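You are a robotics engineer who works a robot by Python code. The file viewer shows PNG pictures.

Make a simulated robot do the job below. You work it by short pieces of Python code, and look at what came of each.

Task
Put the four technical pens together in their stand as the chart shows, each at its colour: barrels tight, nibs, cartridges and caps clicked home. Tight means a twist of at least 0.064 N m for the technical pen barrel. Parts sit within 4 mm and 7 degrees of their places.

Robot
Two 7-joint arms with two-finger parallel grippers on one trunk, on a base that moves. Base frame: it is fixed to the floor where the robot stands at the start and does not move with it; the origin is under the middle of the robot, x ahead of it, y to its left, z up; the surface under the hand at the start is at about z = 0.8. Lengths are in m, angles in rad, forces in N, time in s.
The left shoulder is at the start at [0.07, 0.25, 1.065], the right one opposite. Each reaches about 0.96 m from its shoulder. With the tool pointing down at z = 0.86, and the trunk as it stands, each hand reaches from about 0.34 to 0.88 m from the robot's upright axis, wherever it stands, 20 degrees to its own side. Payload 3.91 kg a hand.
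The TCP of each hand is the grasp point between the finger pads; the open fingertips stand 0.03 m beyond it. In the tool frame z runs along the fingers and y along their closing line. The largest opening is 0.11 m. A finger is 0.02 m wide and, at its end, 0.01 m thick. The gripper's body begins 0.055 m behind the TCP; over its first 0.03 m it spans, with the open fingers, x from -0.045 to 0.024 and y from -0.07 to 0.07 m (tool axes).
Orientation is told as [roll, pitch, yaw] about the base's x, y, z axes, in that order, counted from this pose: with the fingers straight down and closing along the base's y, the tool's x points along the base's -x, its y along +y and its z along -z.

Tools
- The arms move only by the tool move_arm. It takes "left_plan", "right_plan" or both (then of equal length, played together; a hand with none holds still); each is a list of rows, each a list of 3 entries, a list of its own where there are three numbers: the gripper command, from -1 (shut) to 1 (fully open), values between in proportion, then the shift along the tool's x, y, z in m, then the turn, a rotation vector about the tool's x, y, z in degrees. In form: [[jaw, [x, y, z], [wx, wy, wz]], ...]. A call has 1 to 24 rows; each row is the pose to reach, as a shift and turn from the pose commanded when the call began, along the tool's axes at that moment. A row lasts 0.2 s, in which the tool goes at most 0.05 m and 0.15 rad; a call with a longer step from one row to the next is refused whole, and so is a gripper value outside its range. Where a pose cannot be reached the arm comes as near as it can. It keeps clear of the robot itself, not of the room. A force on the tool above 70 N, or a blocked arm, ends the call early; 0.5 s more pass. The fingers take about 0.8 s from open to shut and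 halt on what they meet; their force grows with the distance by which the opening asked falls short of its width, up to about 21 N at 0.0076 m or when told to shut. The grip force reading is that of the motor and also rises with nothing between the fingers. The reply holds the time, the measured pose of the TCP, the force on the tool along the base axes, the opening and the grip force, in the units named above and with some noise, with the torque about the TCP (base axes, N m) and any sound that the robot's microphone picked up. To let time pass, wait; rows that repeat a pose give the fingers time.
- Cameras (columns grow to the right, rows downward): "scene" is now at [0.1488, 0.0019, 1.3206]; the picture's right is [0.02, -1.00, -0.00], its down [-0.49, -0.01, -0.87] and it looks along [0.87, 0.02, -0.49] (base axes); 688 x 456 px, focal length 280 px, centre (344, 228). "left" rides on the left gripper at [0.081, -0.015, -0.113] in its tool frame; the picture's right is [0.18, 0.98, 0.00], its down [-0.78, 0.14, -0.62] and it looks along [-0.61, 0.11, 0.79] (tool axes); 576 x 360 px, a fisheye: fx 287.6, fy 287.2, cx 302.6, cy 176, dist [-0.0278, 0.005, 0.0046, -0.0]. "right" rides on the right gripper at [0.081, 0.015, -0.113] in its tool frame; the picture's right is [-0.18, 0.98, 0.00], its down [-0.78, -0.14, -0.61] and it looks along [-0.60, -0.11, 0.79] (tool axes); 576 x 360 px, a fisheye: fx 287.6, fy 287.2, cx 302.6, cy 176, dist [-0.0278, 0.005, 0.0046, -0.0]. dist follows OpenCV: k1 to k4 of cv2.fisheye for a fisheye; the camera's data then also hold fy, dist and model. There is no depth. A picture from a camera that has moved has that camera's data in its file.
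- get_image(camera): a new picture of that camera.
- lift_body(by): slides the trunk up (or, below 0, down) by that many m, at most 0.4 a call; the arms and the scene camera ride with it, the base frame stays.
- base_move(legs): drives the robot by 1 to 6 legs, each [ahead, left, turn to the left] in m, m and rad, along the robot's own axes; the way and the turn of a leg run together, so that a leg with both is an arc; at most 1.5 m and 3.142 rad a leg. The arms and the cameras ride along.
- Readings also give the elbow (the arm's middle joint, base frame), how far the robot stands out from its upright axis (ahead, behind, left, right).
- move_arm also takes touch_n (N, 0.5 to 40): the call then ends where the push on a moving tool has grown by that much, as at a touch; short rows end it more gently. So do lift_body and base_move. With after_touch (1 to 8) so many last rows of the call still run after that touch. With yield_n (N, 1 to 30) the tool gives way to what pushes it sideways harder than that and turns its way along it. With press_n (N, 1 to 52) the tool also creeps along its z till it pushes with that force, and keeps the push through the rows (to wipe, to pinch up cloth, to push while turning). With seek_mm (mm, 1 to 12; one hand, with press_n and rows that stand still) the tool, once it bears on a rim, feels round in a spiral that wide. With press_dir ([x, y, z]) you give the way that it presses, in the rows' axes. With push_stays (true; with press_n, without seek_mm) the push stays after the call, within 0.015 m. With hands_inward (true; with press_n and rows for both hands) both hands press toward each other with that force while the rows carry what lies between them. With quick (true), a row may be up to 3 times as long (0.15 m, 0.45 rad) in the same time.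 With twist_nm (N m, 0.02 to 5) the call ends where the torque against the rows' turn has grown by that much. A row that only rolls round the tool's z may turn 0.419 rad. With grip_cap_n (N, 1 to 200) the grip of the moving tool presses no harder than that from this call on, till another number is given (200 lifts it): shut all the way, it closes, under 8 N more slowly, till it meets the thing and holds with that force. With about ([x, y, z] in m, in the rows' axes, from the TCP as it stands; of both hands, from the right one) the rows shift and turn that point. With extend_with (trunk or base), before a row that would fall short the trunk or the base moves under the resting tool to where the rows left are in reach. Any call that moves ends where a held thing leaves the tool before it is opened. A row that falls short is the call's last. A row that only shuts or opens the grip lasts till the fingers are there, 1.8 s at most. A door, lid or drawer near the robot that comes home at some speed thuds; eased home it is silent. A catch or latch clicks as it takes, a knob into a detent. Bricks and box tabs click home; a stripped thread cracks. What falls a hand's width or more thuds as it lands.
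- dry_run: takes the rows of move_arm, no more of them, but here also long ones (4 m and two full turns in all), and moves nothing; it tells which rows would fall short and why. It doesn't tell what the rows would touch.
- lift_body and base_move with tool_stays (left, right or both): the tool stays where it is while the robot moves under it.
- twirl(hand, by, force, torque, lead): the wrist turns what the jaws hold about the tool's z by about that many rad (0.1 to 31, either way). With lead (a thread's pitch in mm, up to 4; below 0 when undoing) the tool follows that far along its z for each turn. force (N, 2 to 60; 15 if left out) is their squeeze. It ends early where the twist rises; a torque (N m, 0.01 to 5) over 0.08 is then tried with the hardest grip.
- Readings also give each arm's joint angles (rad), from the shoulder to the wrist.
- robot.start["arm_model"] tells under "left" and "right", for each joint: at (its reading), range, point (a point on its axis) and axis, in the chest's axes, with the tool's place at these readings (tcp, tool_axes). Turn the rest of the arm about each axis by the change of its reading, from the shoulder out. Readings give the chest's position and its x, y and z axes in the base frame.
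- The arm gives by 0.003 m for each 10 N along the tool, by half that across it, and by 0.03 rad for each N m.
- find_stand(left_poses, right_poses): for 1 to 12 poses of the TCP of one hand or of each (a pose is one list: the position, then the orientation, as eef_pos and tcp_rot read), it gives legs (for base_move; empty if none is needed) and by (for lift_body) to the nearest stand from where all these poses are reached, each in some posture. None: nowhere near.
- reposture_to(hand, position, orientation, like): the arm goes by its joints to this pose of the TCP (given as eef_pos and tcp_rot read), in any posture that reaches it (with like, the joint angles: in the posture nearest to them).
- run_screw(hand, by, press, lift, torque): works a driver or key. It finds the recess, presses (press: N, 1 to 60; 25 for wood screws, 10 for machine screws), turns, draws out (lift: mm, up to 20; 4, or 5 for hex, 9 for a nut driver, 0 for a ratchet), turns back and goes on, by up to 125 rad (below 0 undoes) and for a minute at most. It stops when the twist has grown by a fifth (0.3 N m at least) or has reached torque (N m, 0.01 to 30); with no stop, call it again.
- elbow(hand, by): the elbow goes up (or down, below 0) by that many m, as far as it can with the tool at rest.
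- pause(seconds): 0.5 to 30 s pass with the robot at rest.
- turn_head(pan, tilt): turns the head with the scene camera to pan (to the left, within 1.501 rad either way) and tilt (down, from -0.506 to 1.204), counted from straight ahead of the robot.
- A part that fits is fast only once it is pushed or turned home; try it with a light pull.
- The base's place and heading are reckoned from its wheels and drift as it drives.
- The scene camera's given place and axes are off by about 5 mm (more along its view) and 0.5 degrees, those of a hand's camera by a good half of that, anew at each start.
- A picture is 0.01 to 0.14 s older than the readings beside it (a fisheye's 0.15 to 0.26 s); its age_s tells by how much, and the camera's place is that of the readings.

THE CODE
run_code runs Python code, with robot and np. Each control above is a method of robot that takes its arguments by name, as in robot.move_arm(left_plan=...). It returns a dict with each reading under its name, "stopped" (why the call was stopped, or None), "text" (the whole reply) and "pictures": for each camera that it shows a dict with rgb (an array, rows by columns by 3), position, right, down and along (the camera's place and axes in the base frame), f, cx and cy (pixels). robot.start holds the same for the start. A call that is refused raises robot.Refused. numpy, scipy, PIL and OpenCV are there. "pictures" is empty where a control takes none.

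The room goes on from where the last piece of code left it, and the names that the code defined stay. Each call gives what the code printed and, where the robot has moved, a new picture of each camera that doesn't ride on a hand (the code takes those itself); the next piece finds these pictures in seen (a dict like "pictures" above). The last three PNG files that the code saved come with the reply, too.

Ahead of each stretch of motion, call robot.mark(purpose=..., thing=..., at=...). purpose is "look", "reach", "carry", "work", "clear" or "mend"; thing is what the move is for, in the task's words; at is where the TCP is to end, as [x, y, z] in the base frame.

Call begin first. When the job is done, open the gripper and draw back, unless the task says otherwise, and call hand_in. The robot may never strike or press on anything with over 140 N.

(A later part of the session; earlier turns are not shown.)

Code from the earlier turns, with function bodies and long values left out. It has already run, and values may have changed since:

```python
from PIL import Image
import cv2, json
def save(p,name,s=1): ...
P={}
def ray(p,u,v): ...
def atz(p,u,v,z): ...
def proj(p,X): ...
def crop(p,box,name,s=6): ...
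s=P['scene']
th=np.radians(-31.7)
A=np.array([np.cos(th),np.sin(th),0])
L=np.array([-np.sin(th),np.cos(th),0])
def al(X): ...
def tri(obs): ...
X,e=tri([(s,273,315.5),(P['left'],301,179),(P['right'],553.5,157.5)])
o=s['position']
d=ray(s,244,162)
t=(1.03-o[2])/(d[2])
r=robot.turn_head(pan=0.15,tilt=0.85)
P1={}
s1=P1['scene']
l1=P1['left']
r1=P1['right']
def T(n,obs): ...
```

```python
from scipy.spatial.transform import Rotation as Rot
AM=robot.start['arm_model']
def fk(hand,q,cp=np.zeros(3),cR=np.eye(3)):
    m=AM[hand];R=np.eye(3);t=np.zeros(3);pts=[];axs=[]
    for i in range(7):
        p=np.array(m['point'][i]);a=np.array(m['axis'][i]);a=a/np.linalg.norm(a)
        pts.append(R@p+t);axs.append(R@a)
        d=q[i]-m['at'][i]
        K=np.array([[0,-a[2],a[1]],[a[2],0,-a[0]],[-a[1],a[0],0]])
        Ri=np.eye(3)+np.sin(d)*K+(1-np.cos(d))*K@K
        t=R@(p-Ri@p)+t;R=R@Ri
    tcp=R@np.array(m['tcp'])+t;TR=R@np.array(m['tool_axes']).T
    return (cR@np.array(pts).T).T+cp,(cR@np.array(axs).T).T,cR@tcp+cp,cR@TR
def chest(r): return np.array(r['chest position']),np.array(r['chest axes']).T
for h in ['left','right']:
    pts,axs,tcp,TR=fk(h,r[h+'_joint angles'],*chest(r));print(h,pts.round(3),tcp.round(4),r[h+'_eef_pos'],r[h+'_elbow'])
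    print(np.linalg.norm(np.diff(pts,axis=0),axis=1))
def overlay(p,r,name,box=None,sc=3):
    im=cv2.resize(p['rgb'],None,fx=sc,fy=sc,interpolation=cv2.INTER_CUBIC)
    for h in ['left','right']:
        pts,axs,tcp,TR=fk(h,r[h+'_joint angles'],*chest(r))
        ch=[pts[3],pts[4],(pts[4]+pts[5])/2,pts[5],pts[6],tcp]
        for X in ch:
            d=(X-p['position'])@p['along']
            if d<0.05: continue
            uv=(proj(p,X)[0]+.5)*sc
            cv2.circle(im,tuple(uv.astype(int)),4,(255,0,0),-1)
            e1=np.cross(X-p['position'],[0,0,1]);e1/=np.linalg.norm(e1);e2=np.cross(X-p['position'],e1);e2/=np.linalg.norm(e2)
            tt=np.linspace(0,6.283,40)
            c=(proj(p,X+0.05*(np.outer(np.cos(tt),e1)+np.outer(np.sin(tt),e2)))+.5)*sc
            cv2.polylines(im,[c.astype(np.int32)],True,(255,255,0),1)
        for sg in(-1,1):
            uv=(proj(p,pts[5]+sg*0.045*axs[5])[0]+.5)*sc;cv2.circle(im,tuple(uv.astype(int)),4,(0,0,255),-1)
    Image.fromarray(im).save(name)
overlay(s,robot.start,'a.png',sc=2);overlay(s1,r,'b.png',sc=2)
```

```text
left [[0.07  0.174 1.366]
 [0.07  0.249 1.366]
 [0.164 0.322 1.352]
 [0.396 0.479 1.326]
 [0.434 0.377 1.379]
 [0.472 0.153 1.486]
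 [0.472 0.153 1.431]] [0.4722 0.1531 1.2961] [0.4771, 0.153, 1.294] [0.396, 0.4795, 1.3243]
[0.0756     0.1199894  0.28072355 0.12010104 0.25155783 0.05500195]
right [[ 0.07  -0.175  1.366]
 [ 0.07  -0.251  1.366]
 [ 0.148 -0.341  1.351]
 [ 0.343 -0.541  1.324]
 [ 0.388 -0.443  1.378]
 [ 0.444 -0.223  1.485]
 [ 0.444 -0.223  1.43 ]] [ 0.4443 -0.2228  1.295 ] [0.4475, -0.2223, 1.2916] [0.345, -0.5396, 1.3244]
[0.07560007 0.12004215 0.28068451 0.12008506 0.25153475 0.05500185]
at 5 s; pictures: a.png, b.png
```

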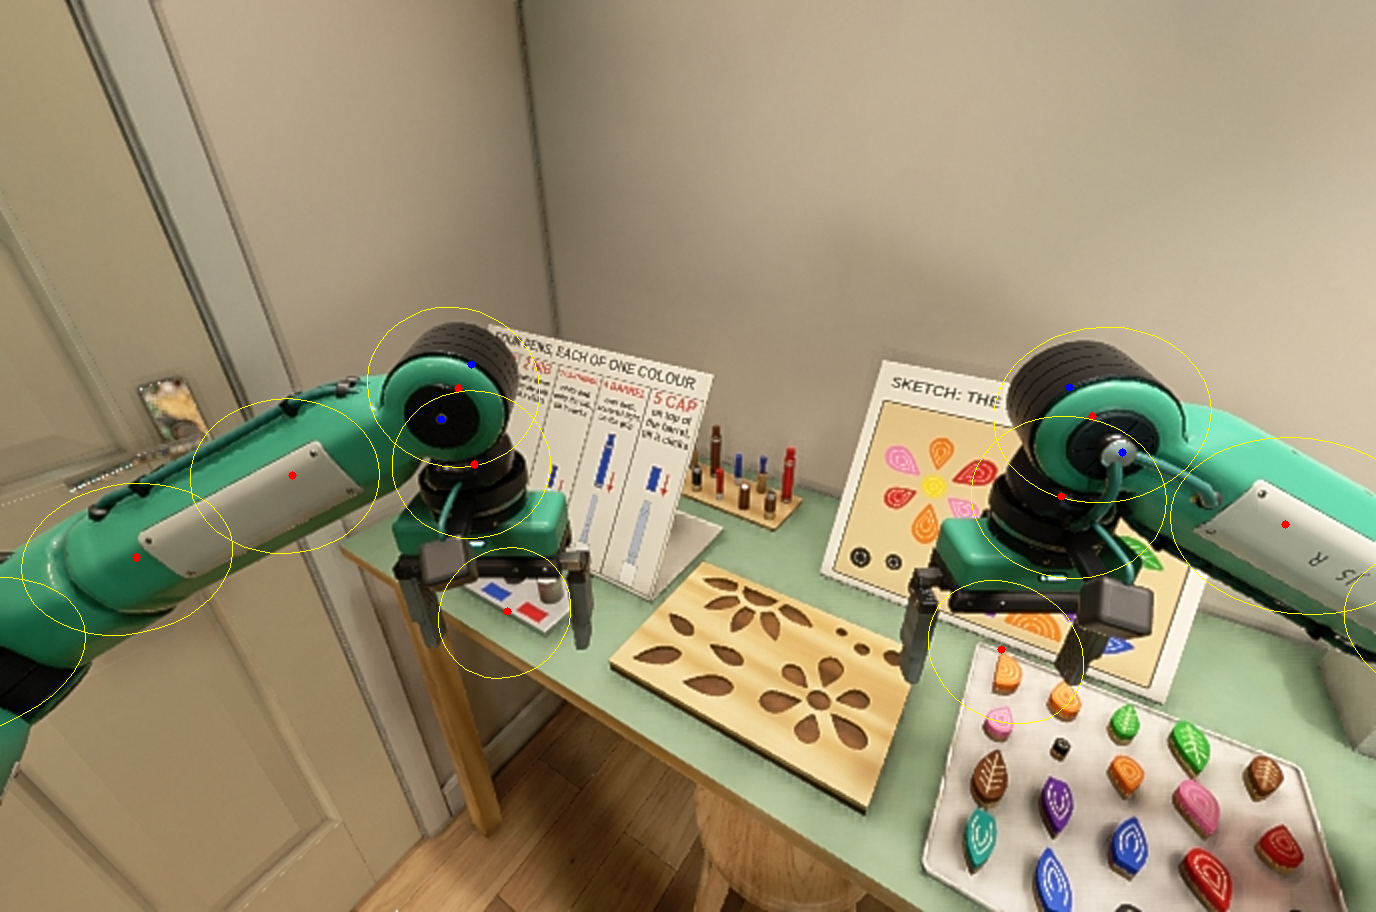

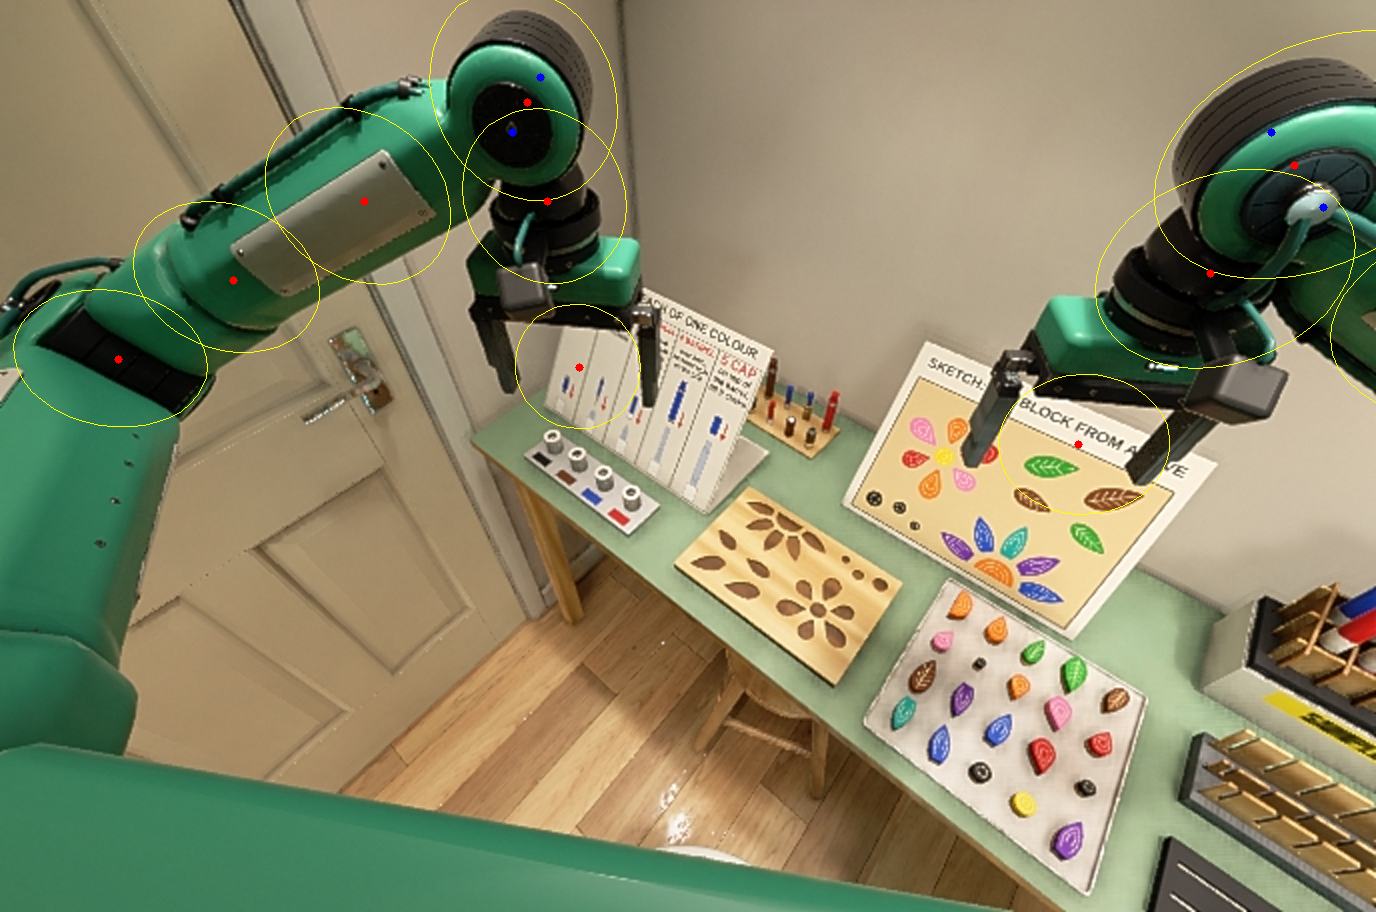

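```python
def onplane(p,u,v,n,c):
    d=ray(p,u,v);o=p['position'];return al(o+d*(c-o@n)/(d@n))
for p_,uv in [(s,(260,5)),(s,(277,165)),(s1,(310.5,5)),(s1,(317,110))]:
    print([onplane(p_,*uv,L,c) for c in(0.92,0.94)])
for p_,uv in [(s,(412,249)),(s,(640,318)),(s1,(436,214)),(s1,(600,303)),(r1,(338,207)),(r1,(150,150))]: print('back',al(atz(p_,*uv,0.785)))
for p_,uv in [(s1,(235.5,220)),(s1,(265,197)),(s1,(530,455)),(r1,(549,136))]: print('edge',al(atz(p_,*uv,0.785)))
T('sketchTL',[(s,441.5,180.5),(s1,463,171.5),(l1,93,222)])
T('sketchBL',[(s,410,286),(s1,421,251.5),(r1,343.5,144.5)])
for n,uv in dict(redbarrel=((393.5,251),(414.3,215.5)),brownbarrel=((357.6,238),(384.6,199)),browngrip=((385,259.5),(405,223.5)),browncap=((372,254.5),(394.7,218))).items():
    print(n,al(atz(s,*uv[0],0.79)),al(atz(s1,*uv[1],0.79)))
T('redbarreltop',[(s,395.3,224),(s1,417.7,196)])
print(robot.dry_run(right_plan=[[1,[0,0,0.2],[0,0,0]]]))
```

```text
[array([0.925, 0.92 , 1.504]), array([0.944, 0.94 , 1.509])]
[array([0.916, 0.92 , 0.986]), array([0.935, 0.94 , 0.979])]
[array([0.927, 0.92 , 1.379]), array([0.946, 0.94 , 1.373])]
[array([0.92 , 0.92 , 1.024]), array([0.939, 0.94 , 1.011])]
back [0.929 0.324 0.785]
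back [ 0.943 -0.265  0.785]
back [0.94  0.305 0.785]
back [ 0.923 -0.267  0.785]
back [0.943 0.333 0.785]
back [ 0.942 -0.246  0.785]
edge [0.402 0.889 0.785]
edge [0.562 0.905 0.785]
edge [ 0.4   -0.216  0.785]
edge [0.417 0.891 0.785]
sketchTL [ 0.8533 -0.2374  1.0744] [0.851 0.246 1.074] [array([ 0.8, -1.3]), array([0.3, 0.3]), array([ 1.4, -0.7])]
sketchBL [ 0.762  -0.1718  0.7871] [0.739 0.254 0.787] [array([0.6, 1.2]), array([ 0.6, -0.2]), array([1.5, 0.7])]
redbarrel [0.876 0.369 0.79 ] [0.872 0.365 0.79 ]
brownbarrel [0.883 0.514 0.79 ] [0.874 0.509 0.79 ]
browngrip [0.816 0.372 0.79 ] [0.812 0.37  0.79 ]
browncap [0.818 0.42  0.79 ] [0.81  0.416 0.79 ]
redbarreltop [ 0.9199 -0.1391  0.9044] [0.856 0.365 0.904] [array([-0.2, -0. ]), array([0.1, 0. ])]
{'stopped': None, 'text': 'every row is in reach', 'every row is in reach': '', 'pictures': {}}
at 5 s; pictures: scene
```

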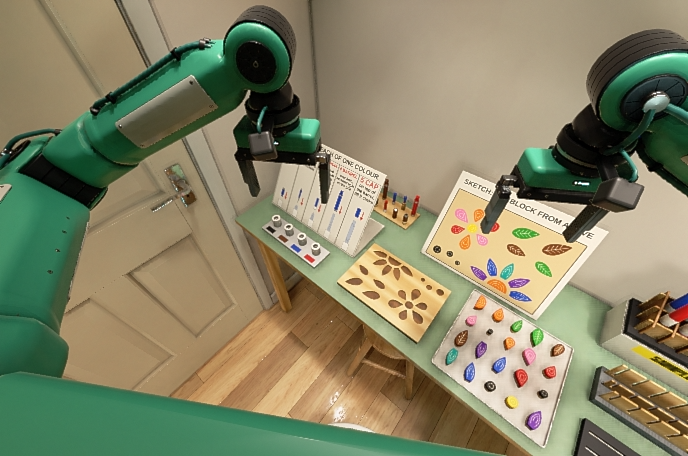

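```python
import time
# table frame (a,l,z)
def Rz(t): c,s_=np.cos(t),np.sin(t);return np.array([[c,-s_,0],[s_,c,0],[0,0,1]])
R0=np.diag([-1.,1,-1])
def segdist(P,a,b):
    ab=b-a;t=np.clip((P-a)@ab/(ab@ab),0,1);return np.linalg.norm(P-a-t[...,None]*ab,axis=-1)
def rectdist(P,o,e1,e2):
    n1=np.linalg.norm(e1);n2=np.linalg.norm(e2);u=np.clip((P-o)@e1/n1**2,0,1);v=np.clip((P-o)@e2/n2**2,0,1)
    return np.linalg.norm(P-o-u[...,None]*e1-v[...,None]*e2,axis=-1)
ENV=dict(wall=0.94,lwall=0.92,chart=(np.array([.565,.415,.785]),np.array([0,.455,0]),np.array([.145,0,.277])),sketch=(np.array([.739,-.15,.785]),np.array([0,.405,0]),np.array([.115,0,.29])))
def envd(P):
    return np.stack([ENV['wall']-P[...,0],ENV['lwall']-P[...,1],rectdist(P,*ENV['chart']),rectdist(P,*ENV['sketch'])],-1)
def elbowpos(S,W,sw,l1=0.4007,l2=0.3716):
    d=np.linalg.norm(W-S)
    if d>l1+l2-0.005 or d<0.26: return None
    u=(W-S)/d;x=(d*d+l1*l1-l2*l2)/(2*d);h=np.sqrt(l1*l1-x*x)
    up=np.array([0,0,1.])-u*u[2];up/=np.linalg.norm(up);side=np.cross(u,up)  # right of the reach
    return S+u*x+h*(np.cos(sw)*up+np.sin(sw)*side)
def swrange(S,W):
    out=[]
    for sw in range(0,125,5):
        E=elbowpos(S,W,np.radians(sw))
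        if E is None: return None
        t=np.linspace(0,.85,18)[:,None]
        Pp=np.vstack([E+(W-E)*t,S+(E-S)*t])
        out.append(envd(Pp).min()-0.05)
    return np.array(out)
for S in [(0.30,0.30,1.4),(0.34,0.43,1.4),(0.34,0.43,1.5),(0.34,0.43,1.3),(0.3,0.5,1.4),(0.38,0.5,1.45),(0.34,0.3,1.45)]:
    print(S)
    for W in [(0.812,0.37,1.02),(0.812,0.56,1.02),(0.812,0.8,1.02),(0.872,0.56,1.02),(0.872,0.8,1.02)]:
        o=swrange(np.array(S),np.array(W))
        print('  ',W,None if o is None else (o[::3]*1000).round().astype(int),round(np.linalg.norm(np.array(S)-W),3))
```

```text
(0.3, 0.3, 1.4)
   (0.812, 0.37, 1.02) [47 52 56 54 49 47 47 49 53] 0.641
   (0.812, 0.56, 1.02) [ 24  27  28  26  21  12  -3 -22 -42] 0.689
   (0.812, 0.8, 1.02) None 0.81
   (0.872, 0.56, 1.02) [ 51  49  48  48  45  34  20   3 -14] 0.734
   (0.872, 0.8, 1.02) None 0.849
(0.34, 0.43, 1.4)
   (0.812, 0.37, 1.02) [51 54 55 56 55 53 51 46 40] 0.609
   (0.812, 0.56, 1.02) [ 40  41  41  38  31  18  -2 -29 -47] 0.62
   (0.812, 0.8, 1.02) [ 21  25  28  28  25  19   8  -8 -28] 0.71
   (0.872, 0.56, 1.02) [ 40  38  38  40  42  45  25  -3 -32] 0.667
   (0.872, 0.8, 1.02) [47 49 48 47 45 37 27 14  0] 0.751
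(0.34, 0.43, 1.5)
   (0.812, 0.37, 1.02) [48 51 52 51 50 47 43 37 30] 0.676
   (0.812, 0.56, 1.02) [ 36  37  36  34  27  18   5 -11 -27] 0.686
   (0.812, 0.8, 1.02) None 0.768
   (0.872, 0.56, 1.02) [44 43 43 44 46 49 37 22  6] 0.728
   (0.872, 0.8, 1.02) None 0.806
(0.34, 0.43, 1.3)
   (0.812, 0.37, 1.02) [50 53 56 55 51 49 50 52 49] 0.552
   (0.812, 0.56, 1.02) [ 39  41  40  37  30  14 -12 -33 -41] 0.564
   (0.812, 0.8, 1.02) [ 22  28  31  33  31  23   6 -26 -48] 0.662
   (0.872, 0.56, 1.02) [ 40  38  38  39  41  41  14 -11 -24] 0.615
   (0.872, 0.8, 1.02) [ 48  45  43  41  41  41  20 -11 -43] 0.706
(0.3, 0.5, 1.4)
   (0.812, 0.37, 1.02) [41 42 43 42 41 38 35 30 23] 0.651
   (0.812, 0.56, 1.02) [ 34  34  32  26  17   2 -17 -38 -43] 0.64
   (0.812, 0.8, 1.02) [ 20  23  24  23  19  10  -3 -20 -38] 0.705
   (0.872, 0.56, 1.02) [ 45  44  45  47  48  31  10 -13 -34] 0.689
   (0.872, 0.8, 1.02) [43 46 46 43 37 28 18  5 -9] 0.749
(0.38, 0.5, 1.45)
   (0.812, 0.37, 1.02) [54 55 54 53 50 46 40 33 24] 0.623
   (0.812, 0.56, 1.02) [ 47  47  46  42  34  21   1 -23 -45] 0.612
   (0.812, 0.8, 1.02) [ 35  39  41  41  39  34  23   5 -18] 0.679
   (0.872, 0.56, 1.02) [ 33  33  34  36  40  44  33   6 -21] 0.656
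   (0.872, 0.8, 1.02) [43 40 38 38 38 40 42 32 10] 0.719
(0.34, 0.3, 1.45)
   (0.812, 0.37, 1.02) [52 56 59 52 47 45 46 49 52] 0.642
   (0.812, 0.56, 1.02) [ 30  34  35  34  30  23  10  -7 -27] 0.689
   (0.812, 0.8, 1.02) None 0.811
   (0.872, 0.56, 1.02) [46 45 44 44 44 46 37 20  3] 0.732
   (0.872, 0.8, 1.02) None 0.847
at 5 s; pictures: none, as the robot has not moved
```

```python
from scipy.optimize import least_squares
RNG=np.array(AM['right']['range'])
def chestT(a0,l0,H,z): return np.array([a0,l0,z])+Rz(np.radians(H))@[0.0085,0,0],Rz(np.radians(H))
def toolR(yaw,tilt=0): return Rz(np.radians(yaw))@Rot.from_euler('y',np.radians(tilt)).as_matrix()@R0
def ik_sw(hand,X,R,sw,cp,cR,q0):
    S=fk(hand,q0,cp,cR)[0][1];W=X-R[:,2]*0.19
    E=elbowpos(S,W,np.radians(sw))
    if E is None: return None
    def f(q):
        pts,axs,t,TR=fk(hand,q,cp,cR)
        return np.r_[(t-X)*10,Rot.from_matrix(TR@R.T).as_rotvec(),(pts[3]-E)*3]
    o=least_squares(f,q0)
    return o.x if o.cost<1e-3 else None
q0=np.array(r['right_joint angles'])
def wrap(q): return (q+np.pi)%(2*np.pi)-np.pi
for a0,l0,H,z in [(0.12,0.52,60,1.38),(0.11,0.47,80,1.38)]:
    cp,cR=chestT(a0,l0,H,z);print(a0,l0,H,z,fk('right',q0,cp,cR)[0][1].round(3))
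    for X in [(0.49,0.53,0.86),(0.49,0.73,0.86),(0.49,0.53,0.98),(0.65,0.6,1.17),(0.812,0.37,0.84),(0.812,0.56,0.84),(0.812,0.8,0.84),(0.872,0.37,0.84),(0.872,0.8,0.84)]:
        print(X);qq=q0.copy()
        for sw in (90,70,50,30,10):
            q=ik_sw('right',np.array(X),toolR(0),sw,cp,cR,qq)
            if q is None: print('    none');continue
            qq=q;print('   ',sw,wrap(q).round(2),fk('right',q,cp,cR)[0][3].round(2))
```

```text
0.12 0.52 60 1.38 [0.373 0.46  1.381]
(0.49, 0.53, 0.86)
    90 [-0.53  1.03 -0.53  2.28 -2.73  1.24 -1.17] [0.62 0.21 1.19]
    70 [ 0.01  1.23 -1.2   2.28 -2.73  1.11 -0.84] [0.7  0.28 1.23]
    50 [ 0.89  1.19 -2.2   2.28 -2.79  0.99 -0.49] [0.75 0.38 1.27]
    30 [ 1.29  0.95 -2.72  2.28 -2.89  0.89 -0.1 ] [0.76 0.5  1.3 ]
    10 [ 1.42  0.65 -2.98  2.28 -3.05  0.83  0.32] [0.74 0.61 1.31]
(0.49, 0.73, 0.86)
    90 [ 0.83  0.87 -1.71  2.03 -2.35  1.2  -0.76] [0.73 0.49 1.2 ]
    70 [ 1.22  0.77 -2.2   2.03 -2.29  0.98 -0.52] [0.74 0.57 1.27]
    50 [ 1.47  0.56 -2.55  2.02 -2.29  0.75 -0.26] [0.72 0.65 1.33]
    30 [ 1.61  0.3  -2.81  2.02 -2.42  0.53  0.11] [0.66 0.74 1.38]
    10 [ 1.67  0.03 -3.03  2.02 -2.82  0.37  0.73] [0.58 0.8  1.4 ]
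(0.49, 0.53, 0.98)
    none
    none
    none
    none
    none
(0.65, 0.6, 1.17)
    90 [ 1.79  1.7  -1.85  2.42 -1.64  1.55 -1.37] [0.7  0.23 1.37]
    70 [ 0.28  1.86 -0.51  2.42 -1.54  1.22 -1.37] [0.7  0.26 1.49]
    50 [-0.04  2.15 -0.38  2.42 -1.43  0.88 -1.4 ] [0.68 0.31 1.59]
    30 [-0.22  2.44 -0.39  2.42 -1.25  0.55 -1.52] [0.64 0.4  1.67]
    10 [-0.37  2.73 -0.47  2.42 -0.72  0.27 -1.99] [0.59 0.5  1.71]
(0.812, 0.37, 0.84)
    90 [ 2.33  2.28 -2.69  1.59 -2.1   1.14 -2.39] [0.56 0.16 1.19]
    70 [ 2.17  2.06 -2.81  1.59 -1.93  0.91 -2.27] [0.61 0.16 1.26]
    50 [ 1.98  1.83 -2.89  1.59 -1.76  0.66 -2.17] [0.67 0.2  1.32]
    30 [ 0.97  1.61 -2.14  1.59 -1.56  0.4  -2.12] [0.72 0.26 1.37]
    10 [-1.18  1.79 -0.25  1.59 -1.12  0.15 -2.34] [0.75 0.34 1.39]
(0.812, 0.56, 0.84)
    90 [-0.25  1.09 -0.22  1.58 -2.09  1.14 -1.97] [0.67 0.26 1.19]
    70 [ 0.06  1.3  -0.76  1.58 -1.92  0.91 -1.85] [0.72 0.29 1.26]
    50 [ 1.08  1.35 -2.01  1.58 -1.75  0.66 -1.75] [0.75 0.34 1.32]
    30 [ 1.62  1.17 -2.78  1.58 -1.55  0.4  -1.71] [0.77 0.42 1.37]
    10 [ 1.71  0.94 -3.12  1.58 -1.09  0.15 -1.94] [0.77 0.5  1.39]
(0.812, 0.8, 0.84)
    90 [ 0.78  0.89 -1.25  1.21 -1.93  1.12 -1.77] [0.73 0.48 1.2 ]
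    70 [ 1.09  0.9  -1.78  1.21 -1.67  0.92 -1.71] [0.75 0.51 1.25]
    50 [ 1.35  0.81 -2.27  1.21 -1.38  0.72 -1.73] [0.75 0.56 1.31]
    30 [ 1.51  0.66 -2.67  1.21 -0.99  0.53 -1.86] [0.74 0.62 1.34]
    10 [ 1.58  0.48 -3.    1.21 -0.39  0.4  -2.21] [0.71 0.68 1.36]
(0.872, 0.37, 0.84)
    90 [ 2.46  2.19 -2.76  1.4  -2.    1.13 -2.49] [0.6  0.18 1.19]
    70 [ 2.33  1.98 -2.93  1.4  -1.79  0.91 -2.41] [0.64 0.19 1.26]
    50 [ 2.24  1.77 -3.12  1.4  -1.55  0.68 -2.38] [0.69 0.22 1.32]
    30 [-1.81  1.6   0.66  1.4  -1.22  0.45 -2.46] [0.73 0.28 1.36]
    10 [-1.35  1.81 -0.07  1.4  -0.57  0.27 -2.87] [0.76 0.35 1.38]
(0.872, 0.8, 0.84)
    90 [ 0.83  0.84 -1.24  0.98 -1.85  1.12 -1.97] [0.73 0.5  1.2 ]
    70 [ 1.07  0.85 -1.73  0.98 -1.56  0.95 -1.94] [0.74 0.53 1.25]
    50 [ 1.29  0.79 -2.2   0.98 -1.23  0.78 -1.98] [0.75 0.56 1.29]
    30 [ 1.43  0.67 -2.61  0.98 -0.82  0.63 -2.12] [0.74 0.61 1.32]
    10 [ 1.5   0.53 -2.95  0.98 -0.29  0.54 -2.38] [0.72 0.66 1.34]
0.11 0.47 80 1.38 [0.369 0.5   1.381]
(0.49, 0.53, 0.86)
    90 [-1.03  0.54  0.1   2.3  -2.76  1.25 -1.46] [0.52 0.19 1.19]
    70 [-1.04  0.84 -0.06  2.3  -2.76  1.12 -1.13] [0.62 0.23 1.23]
    50 [-0.93  1.14 -0.31  2.3  -2.82  1.01 -0.77] [0.7  0.31 1.26]
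    30 [-0.25  1.38 -1.14  2.3  -2.92  0.92 -0.39] [0.75 0.42 1.29]
    10 [ 1.06  1.27 -2.59  2.3  -3.06  0.87  0.03] [0.76 0.54 1.3 ]
(0.49, 0.73, 0.86)
    90 [ 0.16  1.12 -0.99  2.09 -2.42  1.21 -0.78] [0.72 0.48 1.19]
    70 [ 0.86  1.16 -1.83  2.09 -2.38  1.   -0.53] [0.75 0.57 1.26]
    50 [ 1.38  1.   -2.48  2.09 -2.41  0.79 -0.23] [0.73 0.66 1.32]
    30 [ 1.58  0.74 -2.84  2.09 -2.56  0.59  0.16] [0.68 0.75 1.37]
    10 [ 1.65  0.46 -3.07  2.09 -2.9   0.46  0.73] [0.6  0.82 1.39]
(0.49, 0.53, 0.98)
    none
    none
    none
    none
    none
(0.65, 0.6, 1.17)
    90 [ 1.62  2.19 -1.68  2.45 -1.64  1.55 -1.48] [0.66 0.23 1.37]
    70 [ 1.07  2.2  -1.38  2.45 -1.55  1.21 -1.47] [0.66 0.25 1.49]
    50 [ 0.59  2.3  -1.15  2.45 -1.45  0.88 -1.5 ] [0.65 0.31 1.59]
    30 [ 0.2   2.45 -1.03  2.45 -1.28  0.55 -1.6 ] [0.62 0.4  1.67]
    10 [-0.12  2.62 -0.99  2.45 -0.78  0.25 -2.05] [0.59 0.51 1.72]
(0.812, 0.37, 0.84)
    90 [ 2.2   2.53  0.75 -1.34 -2.03 -1.09  0.53] [0.53 0.19 1.19]
    70 [ 2.04  2.37  0.57 -1.34 -1.81 -0.88  0.62] [0.59 0.19 1.26]
    50 [ 1.89  2.19  0.4  -1.34 -1.57 -0.65  0.66] [0.65 0.22 1.32]
    30 [ 1.76  1.99  0.24 -1.34 -1.24 -0.43  0.58] [0.7  0.27 1.37]
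    10 [ 1.66  1.79  0.04 -1.34 -0.58 -0.25  0.17] [0.74 0.35 1.39]
(0.812, 0.56, 0.84)
    90 [ 2.32  2.29 -2.68  1.59 -2.1   1.14 -2.06] [0.64 0.27 1.19]
    70 [ 2.15  2.07 -2.8   1.59 -1.93  0.91 -1.93] [0.69 0.3  1.26]
    50 [ 1.96  1.84 -2.87  1.59 -1.76  0.66 -1.83] [0.74 0.35 1.32]
    30 [ 1.13  1.62 -2.3   1.59 -1.57  0.4  -1.78] [0.76 0.42 1.37]
    10 [-1.15  1.78 -0.27  1.59 -1.13  0.15 -1.99] [0.77 0.51 1.39]
(0.812, 0.8, 0.84)
    90 [ 0.13  1.1  -0.51  1.29 -1.96  1.13 -1.79] [0.72 0.48 1.2 ]
    70 [ 0.51  1.24 -1.15  1.29 -1.72  0.92 -1.72] [0.75 0.51 1.26]
    50 [ 1.14  1.24 -2.03  1.29 -1.45  0.7  -1.71] [0.76 0.56 1.31]
    30 [ 1.51  1.09 -2.66  1.29 -1.08  0.49 -1.83] [0.75 0.63 1.35]
    10 [ 1.61  0.9  -3.03  1.29 -0.45  0.34 -2.22] [0.72 0.69 1.37]
(0.872, 0.37, 0.84)
    90 [ 2.26  2.41  0.73 -1.14 -1.93 -1.09  0.43] [0.58 0.21 1.2 ]
    70 [ 2.11  2.27  0.54 -1.14 -1.67 -0.9   0.49] [0.62 0.22 1.26]
    50 [ 1.98  2.1   0.35 -1.14 -1.37 -0.7   0.47] [0.67 0.24 1.31]
    30 [ 1.88  1.93  0.14 -1.14 -0.97 -0.52  0.34] [0.71 0.3  1.36]
    10 [ 1.89  1.75 -0.17 -1.14 -0.38 -0.4  -0.  ] [0.75 0.36 1.38]
(0.872, 0.8, 0.84)
    90 [ 0.25  1.09 -0.57  1.07 -1.88  1.12 -1.97] [0.72 0.5  1.2 ]
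    70 [ 0.57  1.2  -1.17  1.07 -1.6   0.94 -1.94] [0.75 0.53 1.25]
    50 [ 1.05  1.21 -1.92  1.07 -1.28  0.75 -1.97] [0.75 0.57 1.3 ]
    30 [ 1.38  1.1  -2.53  1.07 -0.88  0.59 -2.11] [0.75 0.62 1.33]
    10 [ 1.51  0.94 -2.95  1.07 -0.32  0.49 -2.41] [0.73 0.68 1.35]
at 5 s; pictures: none, as the robot has not moved
```

```python
def jac(hand,q,cp,cR):
    pts,axs,t,TR=fk(hand,q,cp,cR)
    return np.vstack([np.cross(axs,t-pts).T,axs.T]),t,TR,pts
def track(hand,q,poses,cp,cR):
    out=[]
    for X,R in poses:
        for it in range(12):
            J,t,TR,pts=jac(hand,q,cp,cR)
            e=np.r_[X-t,Rot.from_matrix(R@TR.T).as_rotvec()]
            if np.abs(e).max()<2e-4: break
            free=np.ones(7)
            for k in range(3):
                Jf=J*free
                dq=Jf.T@np.linalg.solve(Jf@Jf.T+1e-5*np.eye(6),e)
                bad=((q+dq<RNG[:,0])&(dq<0))|((q+dq>RNG[:,1])&(dq>0))
                if not bad.any(): break
                free[bad]=0
            m=np.abs(dq).max()
            q=np.clip(q+dq*min(1,0.2/max(m,1e-9)),RNG[:,0],RNG[:,1])
        out.append((q.copy(),np.abs(e).max(),pts))
    return out
def armclear(pts):
    t=np.linspace(0,.85,18)[:,None]
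    Pp=np.vstack([pts[3]+(pts[5]-pts[3])*t,pts[1]+(pts[3]-pts[1])*t]);return envd(Pp).min()-0.05
def lin(wps,step=0.02):
    out=[]
    for a,b in zip(wps[:-1],wps[1:]):
        a=np.array(a,float);b=np.array(b,float);n=int(max(np.linalg.norm(a[:3]-b[:3])/step,abs(a[3]-b[3])/5))+1
        for k in range(1,n+1):
            c=a+(b-a)*k/n;out.append((c[:3],toolR(c[3])))
    return out
for a0,l0,H,z in [(0.10,0.52,55,1.40),(0.10,0.53,50,1.40)]:
    cp,cR=chestT(a0,l0,H,z);q=q0.copy();pts,_,t,TR=fk('right',q,cp,cR);print(H,pts[1].round(3),t.round(3))
    cur=[*t,H]
    for pa,pl,yw,sl in [(.812,.37,-70,.53),(.872,.8,0,.73),(.812,.8,-70,.53),(.872,.37,0,.73),(.812,.56,-70,.6),(.872,.56,0,.53),(.812,.45,-70,.53)]:
        o=track('right',q,lin([cur,[.68,(cur[1]+pl)/2,1.15,yw/2],[.83,pl,1.1,yw],[pa,pl,.84,yw]]),cp,cR);q=o[-1][0]
        print(pa,pl,q.round(2),'err %.4f clr %.3f'%(max(x[1] for x in o),min(armclear(x[2]) for x in o)),o[-1][2][3].round(2),'dq %.2f'%np.abs(np.diff([x[0] for x in o],axis=0)).max())
        cur=[.49,sl,1.0,0]
        o=track('right',q,lin([[pa,pl,.84,yw],[.83,pl,1.15,yw],[.68,(sl+pl)/2,1.2,yw/2],cur]),cp,cR);q=o[-1][0]
        print('      stand',sl,q.round(2),'err %.4f clr %.3f'%(max(x[1] for x in o),min(armclear(x[2]) for x in o)),o[-1][2][3].round(2),'dq %.2f'%np.abs(np.diff([x[0] for x in o],axis=0)).max())
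cp,cR=chest(r);ql=np.array(r['left_joint angles'])
o=track('left',ql,lin([[.472,.153,1.296,0],[.3,.25,.98,0],[.12,.30,.62,0]]),cp,cR)
for x in o[::6]+[o[-1]]: print(x[0].round(2),round(x[1],4),x[2][3].round(2))
```

```text
55 [0.347 0.438 1.401] [0.539 0.76  1.331]
0.812 0.37 [ 0.66  1.48 -1.73  1.47 -1.54  0.5  -0.98] err 0.0000 clr 0.057 [0.69 0.24 1.35] dq 0.05
      stand 0.53 [-1.1   2.09  0.05  2.5  -2.46  0.79 -0.54] err 0.0360 clr 0.063 [0.74 0.39 1.47] dq 0.51
0.872 0.8 [-1.12  2.55  0.04  1.57 -0.64  0.46 -2.12] err 0.1765 clr 0.076 [0.71 0.56 1.53] dq 0.23
      stand 0.73 [-1.1   2.57  0.41  2.29 -1.88  0.65 -0.56] err 0.1600 clr 0.070 [0.7  0.57 1.54] dq 0.10
0.812 0.8 [-1.15  2.56  0.09  1.63 -0.82  0.42 -0.69] err 0.1605 clr 0.076 [0.71 0.57 1.52] dq 0.16
      stand 0.53 [-1.12  2.26  0.06  2.51 -2.49  0.73 -0.36] err 0.1442 clr 0.081 [0.74 0.46 1.49] dq 0.18
0.872 0.37 [-0.1   1.35 -0.7   1.26 -1.56  0.75 -2.43] err 0.0214 clr 0.037 [0.67 0.22 1.3 ] dq 1.00
      stand 0.73 [-1.14  2.56  0.44  2.27 -1.9   0.67 -0.55] err 0.0434 clr 0.042 [0.7  0.58 1.53] dq 0.15
0.812 0.56 [-1.14  2.13  0.03  1.68 -1.25  0.41 -0.69] err 0.1044 clr 0.079 [0.74 0.41 1.47] dq 0.22
      stand 0.6 [-1.06  2.28  0.17  2.5  -2.27  0.74 -0.48] err 0.0851 clr 0.082 [0.73 0.46 1.51] dq 0.11
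0.872 0.56 [-1.12  2.12  0.03  1.59 -1.09  0.48 -2.11] err 0.1212 clr 0.056 [0.74 0.4  1.48] dq 0.16
      stand 0.53 [-1.08  2.19  0.02  2.5  -2.49  0.73 -0.44] err 0.1019 clr 0.054 [0.74 0.43 1.49] dq 0.25
0.812 0.45 [-1.13  1.85 -0.01  1.66 -1.47  0.41 -0.77] err 0.0603 clr 0.063 [0.72 0.3  1.43] dq 0.40
      stand 0.53 [-1.08  2.07  0.06  2.51 -2.43  0.81 -0.57] err 0.0589 clr 0.063 [0.74 0.38 1.48] dq 0.43
50 [0.339 0.427 1.401] [0.559 0.731 1.331]
0.812 0.37 [ 0.62  1.41 -1.58  1.45 -1.62  0.61 -0.98] err 0.0000 clr 0.057 [0.67 0.21 1.33] dq 0.05
      stand 0.53 [-0.35  1.02 -0.37  2.51 -2.47  1.6  -1.34] err 0.0080 clr 0.061 [0.56 0.17 1.19] dq 0.28
0.872 0.8 [ 0.81  0.41 -0.69  0.59 -2.35  1.26 -2.28] err 0.0000 clr -0.001 [0.63 0.55 1.16] dq 0.11
      stand 0.73 [ 0.51  0.71 -1.    2.16 -2.32  1.76 -1.13] err 0.0000 clr 0.006 [0.63 0.39 1.13] dq 0.09
0.812 0.8 [ 0.68  0.49 -0.73  0.92 -2.35  1.33 -0.85] err 0.0000 clr -0.029 [0.63 0.49 1.13] dq 0.07
      stand 0.53 [-0.06  1.23 -0.74  2.51 -2.42  1.44 -1.14] err 0.0000 clr -0.017 [0.63 0.19 1.25] dq 0.08
0.872 0.37 [-0.01  1.23 -0.59  1.23 -1.74  0.92 -2.45] err 0.0023 clr 0.034 [0.64 0.2  1.26] dq 0.16
      stand 0.73 [-1.14  2.55  0.51  2.27 -1.84  0.72 -0.67] err 0.0563 clr 0.037 [0.71 0.53 1.53] dq 0.12
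0.812 0.56 [-1.15  2.25  0.04  1.69 -1.16  0.4  -0.75] err 0.1182 clr 0.080 [0.73 0.41 1.49] dq 0.20
      stand 0.6 [-1.08  2.42  0.22  2.47 -2.24  0.68 -0.46] err 0.0989 clr 0.083 [0.72 0.47 1.53] dq 0.12
0.872 0.56 [-1.13  2.34 -0.09  1.6  -0.69  0.36 -2.39] err 0.1329 clr 0.060 [0.73 0.44 1.5 ] dq 0.20
      stand 0.53 [-1.12  2.21  0.11  2.51 -2.44  0.77 -0.52] err 0.1136 clr 0.058 [0.73 0.39 1.49] dq 0.23
0.812 0.45 [-1.14  1.98  0.02  1.66 -1.36  0.42 -0.83] err 0.0841 clr 0.082 [0.72 0.31 1.45] dq 0.30
      stand 0.53 [-1.11  2.17  0.11  2.51 -2.43  0.78 -0.55] err 0.0647 clr 0.082 [0.73 0.38 1.48] dq 0.21
[ 1.38  0.68 -1.05  2.11  1.65 -1.99  1.41] 0.0 [0.39 0.49 1.32]
[ 1.18  0.84 -1.12  2.32  1.48 -1.86  1.41] 0.0 [0.33 0.54 1.27]
[ 0.95  1.   -1.24  2.45  1.2  -1.68  1.37] 0.0 [0.26 0.58 1.24]
[ 0.71  1.12 -1.4   2.44  0.87 -1.46  1.33] 0.0 [0.2  0.6  1.22]
[ 0.51  1.12 -1.53  2.31  0.57 -1.25  1.36] 0.0 [0.16 0.6  1.2 ]
[ 0.34  1.05 -1.61  2.09  0.35 -1.06  1.42] 0.0 [0.14 0.59 1.16]
[ 0.21  0.93 -1.65  1.79  0.19 -0.86  1.49] 0.0 [0.12 0.56 1.12]
[ 0.15  0.86 -1.65  1.62  0.12 -0.76  1.53] 0.0 [0.11 0.54 1.09]
at 5 s; pictures: none, as the robot has not moved
```

```python
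def ik_E(hand,X,R,E,cp,cR,q0,w=3):
    def f(q):
        pts,axs,t,TR=fk(hand,q,cp,cR)
        return np.r_[(t-X)*100,Rot.from_matrix(TR@R.T).as_rotvec()*10,(pts[3]-E)*w]
    o=least_squares(f,np.clip(q0,RNG[:,0]+.02,RNG[:,1]-.02),bounds=(RNG[:,0]+.01,RNG[:,1]-.01))
    return o.x
cp,cR=chest(r)
Xl=np.array([0.13,0.29,0.62])
qL=ik_E('left',Xl,toolR(0),np.array([-0.15,0.34,1.04]),cp,cR,o[-1][0])
print(qL.round(2))
for t in np.linspace(0,1,11):
    pts,_,tc,TR=fk('left',ql+(qL-ql)*t,cp,cR)
    u=np.clip((tc-[.472,.153,1.296])@(Xl-[.472,.153,1.296])/np.sum((Xl-[.472,.153,1.296])**2),0,1)
    print(tc.round(2),al(tc),al(pts[3]),TR[:,2].round(2),round(np.linalg.norm(tc-(np.array([.472,.153,1.296])*(1-u)+u*Xl)),3))
```

```text
[-0.66  0.24 -0.14  1.62  0.12 -0.94  0.18]
[0.47 0.15 1.3 ] [0.321 0.378 1.296] [0.085 0.615 1.326] [ 0. -0. -1.] 0.0
[0.5  0.13 1.24] [0.358 0.369 1.242] [0.087 0.601 1.258] [-0.01 -0.16 -0.99] 0.059
[0.52 0.11 1.18] [0.387 0.363 1.183] [0.075 0.578 1.192] [ 0.   -0.29 -0.96] 0.112
[0.53 0.09 1.12] [0.405 0.362 1.117] [0.052 0.548 1.13 ] [ 0.03 -0.4  -0.92] 0.159
[0.54 0.09 1.04] [0.409 0.364 1.044] [0.017 0.51  1.076] [ 0.07 -0.45 -0.89] 0.196
[0.53 0.11 0.96] [0.394 0.368 0.964] [-0.028  0.466  1.033] [ 0.12 -0.47 -0.88] 0.221
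[0.5  0.13 0.88] [0.356 0.371 0.88 ] [-0.08   0.418  1.003] [ 0.15 -0.43 -0.89] 0.229
[0.44 0.16 0.8 ] [0.293 0.37  0.795] [-0.137  0.366  0.989] [ 0.17 -0.36 -0.92] 0.214
[0.36 0.2  0.72] [0.204 0.361 0.718] [-0.196  0.312  0.991] [ 0.15 -0.26 -0.96] 0.173
[0.26 0.24 0.66] [0.091 0.343 0.657] [-0.254  0.26   1.01 ] [ 0.09 -0.13 -0.99] 0.101
[0.13 0.29 0.62] [-0.042  0.315  0.62 ] [-0.308  0.209  1.046] [-0.  0. -1.] 0.0
at 5 s; pictures: none, as the robot has not moved
```

```python
def pose(r,h='right'):
    return np.array(r[h+'_eef_pos']),Rot.from_euler('xyz',r[h+'_tcp_rot']).as_matrix()@R0
def rows_from(X0,Rr,seq):
    out=[]
    for g,X,R in seq:
        out.append([float(g),[float(v) for v in Rr.T@(np.array(X)-X0)],[float(v) for v in np.degrees(Rot.from_matrix(Rr.T@R).as_rotvec())]])
    return out
def brief(r,h='right'):
    print('t',r.get('clock'),'stopped',r['stopped'],'pos',r[h+'_eef_pos'],'rot',r[h+'_tcp_rot'],'F',r[h+'_wrist_force'],'T',r[h+'_torque'],'w',r[h+'_gripper_width'],'gf',r[h+'_grip_force'],'q',r[h+'_joint angles'],'elbow',r[h+'_elbow'],'chest',r['chest position'])
    known=('clock','left_','right_','trunk travel','robot x','stands out','chest ','head pan')
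    for ln in r['text'].split('\n'):
        if not ln.startswith(known): print('   >>',ln)
X0,Rr=pose(r,'left')
n=20;tt=np.linspace(0,1,n+1)[1:];tt=0.75*tt+0.25*(1-np.cos(np.pi*tt))/2
seq=[(1,X0+(Xl-X0)*t,toolR(0)) for t in tt]
rows=rows_from(X0,Rr,seq)
print(robot.dry_run(left_plan=rows)['text'])
robot.mark(purpose="clear",thing="left arm to the side, clear of the wall at the pen stand",at=list(Xl))
r=robot.move_arm(left_plan=rows)
brief(r,'left');print(r['stands out'],r['pictures'].keys())
```

```text
every row is in reach
t 9.9 stopped None pos [0.1297, 0.2888, 0.6189] rot [0.001, 0.002, 0.0] F [0.4, 0.2, 0.1] T [-0.03, 0.04, -0.03] w 0.1102 gf 0.0 q [0.3, 0.824, -1.854, 1.621, 0.126, -0.764, 1.672] elbow [0.1513, 0.5308, 1.0905] chest [0.0036, -0.0005, 1.3647]
   >> left joints allow a turn about the tool's z of: [5.236, -3.316]
[0.497, 0.29, 0.612, 0.621] dict_keys([])
at 10 s; pictures: scene
```

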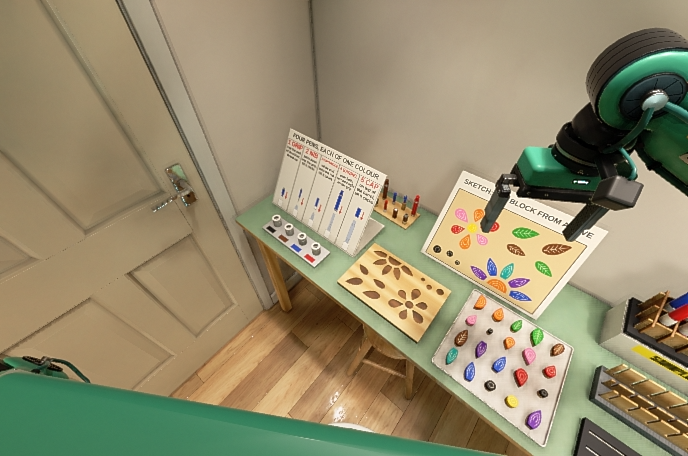

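```python
r=robot.elbow(hand='left',by=-0.042)
brief(r,'left');print(r['stands out'])
P2={}
for c in ['scene','left','right']:
    P2[c]=robot.get_image(camera=c)['pictures'][c]
save(P2['left'],'left.png',2);crop(P2['scene'],(250,120,430,280),'a.png',6)
ps=[robot.get_image(camera='right') for i in range(5)]
for x in ps: print(x['pictures']['right']['position'],x['pictures']['right']['along'],x.get('right_eef_pos'),x.get('clock'))
print(ps[0].keys())
```

```text
t 12.4 stopped None pos [0.1301, 0.2902, 0.62] rot [-0.001, -0.001, -0.001] F [0.3, -0.1, -0.1] T [0.0, 0.01, -0.01] w 0.1102 gf 0.0 q [-0.614, 0.415, -0.346, 1.627, 0.145, -0.909, 0.431] elbow [-0.1289, 0.4039, 1.0501] chest [0.0015, -0.0012, 1.3637]
[0.498, 0.29, 0.484, 0.622]
[ 0.3691 -0.2093  1.4049] [ 0.6028 -0.1102 -0.7903] None None
[ 0.3691 -0.2093  1.4049] [ 0.6028 -0.1102 -0.7903] None None
[ 0.3691 -0.2093  1.4049] [ 0.6028 -0.1102 -0.7903] None None
[ 0.3691 -0.2093  1.4049] [ 0.6028 -0.1102 -0.7903] None None
[ 0.3691 -0.2093  1.4049] [ 0.6028 -0.1102 -0.7903] None None
dict_keys(['stopped', 'text', 'taken', 'pictures'])
at 12 s; pictures: scene, left.png, a.png
```

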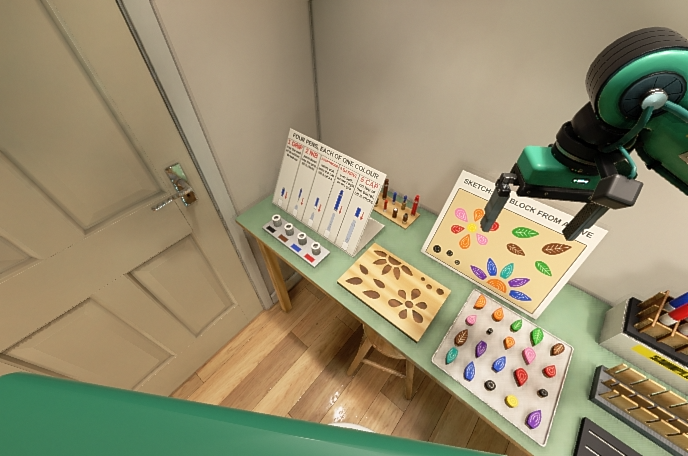

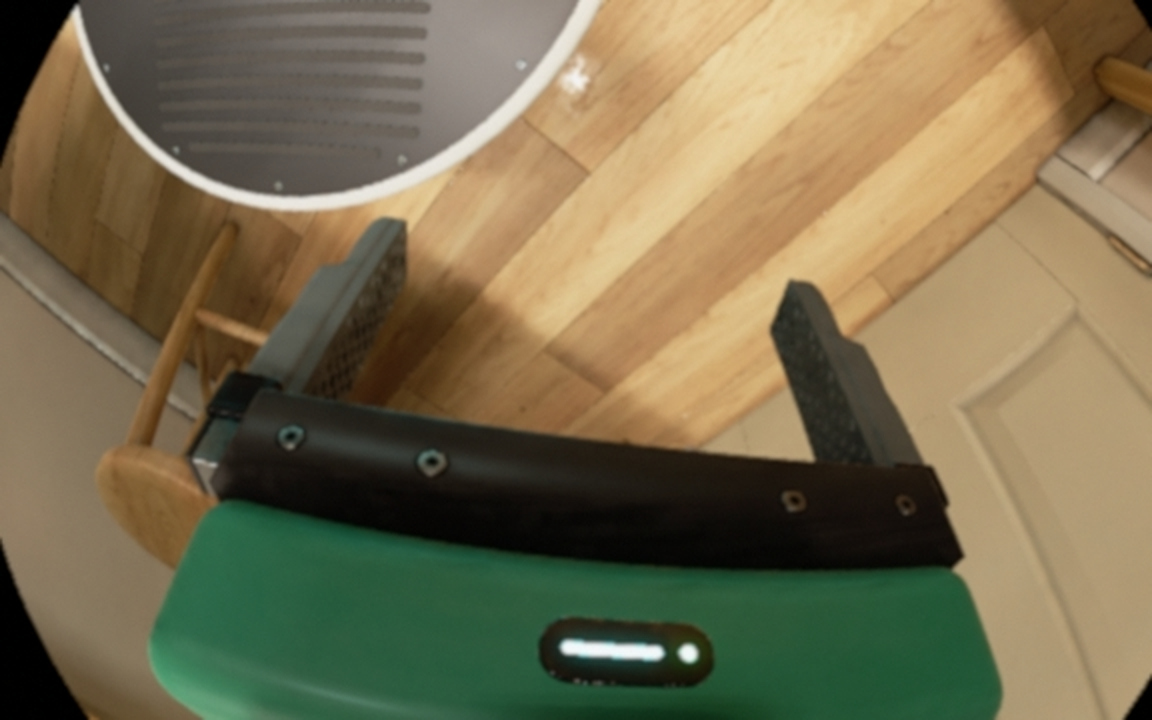

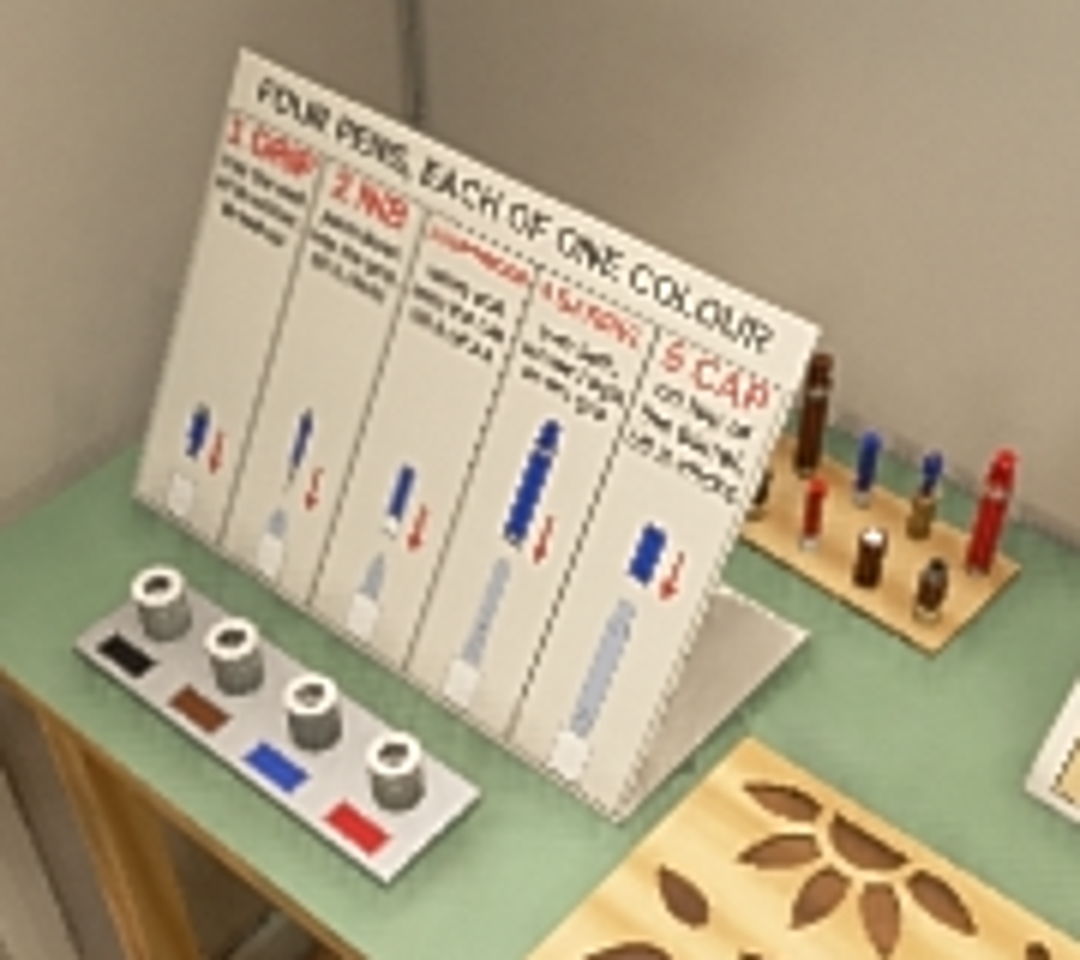

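```python
l2=P2['left']
for n,uv in dict(stool=(115,114),door=(350,224),door2=(520,92),leg=(551,35),frame=(521,87)).items(): print(n,al(atz(l2,*uv,0)))
T('stoolfoot',[(s1,349,376),(l2,116,114)])
for z in(0.1,0.15,0.2,0.25,0.3):
    B=np.array([atz(l2,*uv,z) for uv in[(38,10),(60,60),(100,93),(150,105),(200,94),(250,65),(298,5)]])
    print(z,np.hypot(B[:,0]+.004,B[:,1]).round(3),al(atz(s1,345,424,z)))
```

```text
stool [0.541 0.014 0.   ]
door [0.376 0.929 0.   ]
door2 [-0.415  0.939  0.   ]
leg [-0.637  0.851  0.   ]
frame [-0.428  0.925  0.   ]
stoolfoot [0.3537 0.0048 0.3424] [0.298 0.19  0.342] [array([ 5.5, 22.8]), array([14.9, 39.8])]
0.1 [0.482 0.464 0.427 0.385 0.341 0.31  0.287] [0.234 0.183 0.1  ]
0.15 [0.423 0.412 0.385 0.355 0.324 0.303 0.287] [0.229 0.179 0.15 ]
0.2 [0.365 0.36  0.344 0.327 0.307 0.296 0.286] [0.225 0.176 0.2  ]
0.25 [0.307 0.309 0.305 0.301 0.293 0.29  0.285] [0.221 0.172 0.25 ]
0.3 [0.249 0.26  0.269 0.277 0.28  0.284 0.284] [0.217 0.169 0.3  ]
at 12 s; pictures: none, as the robot has not moved
```

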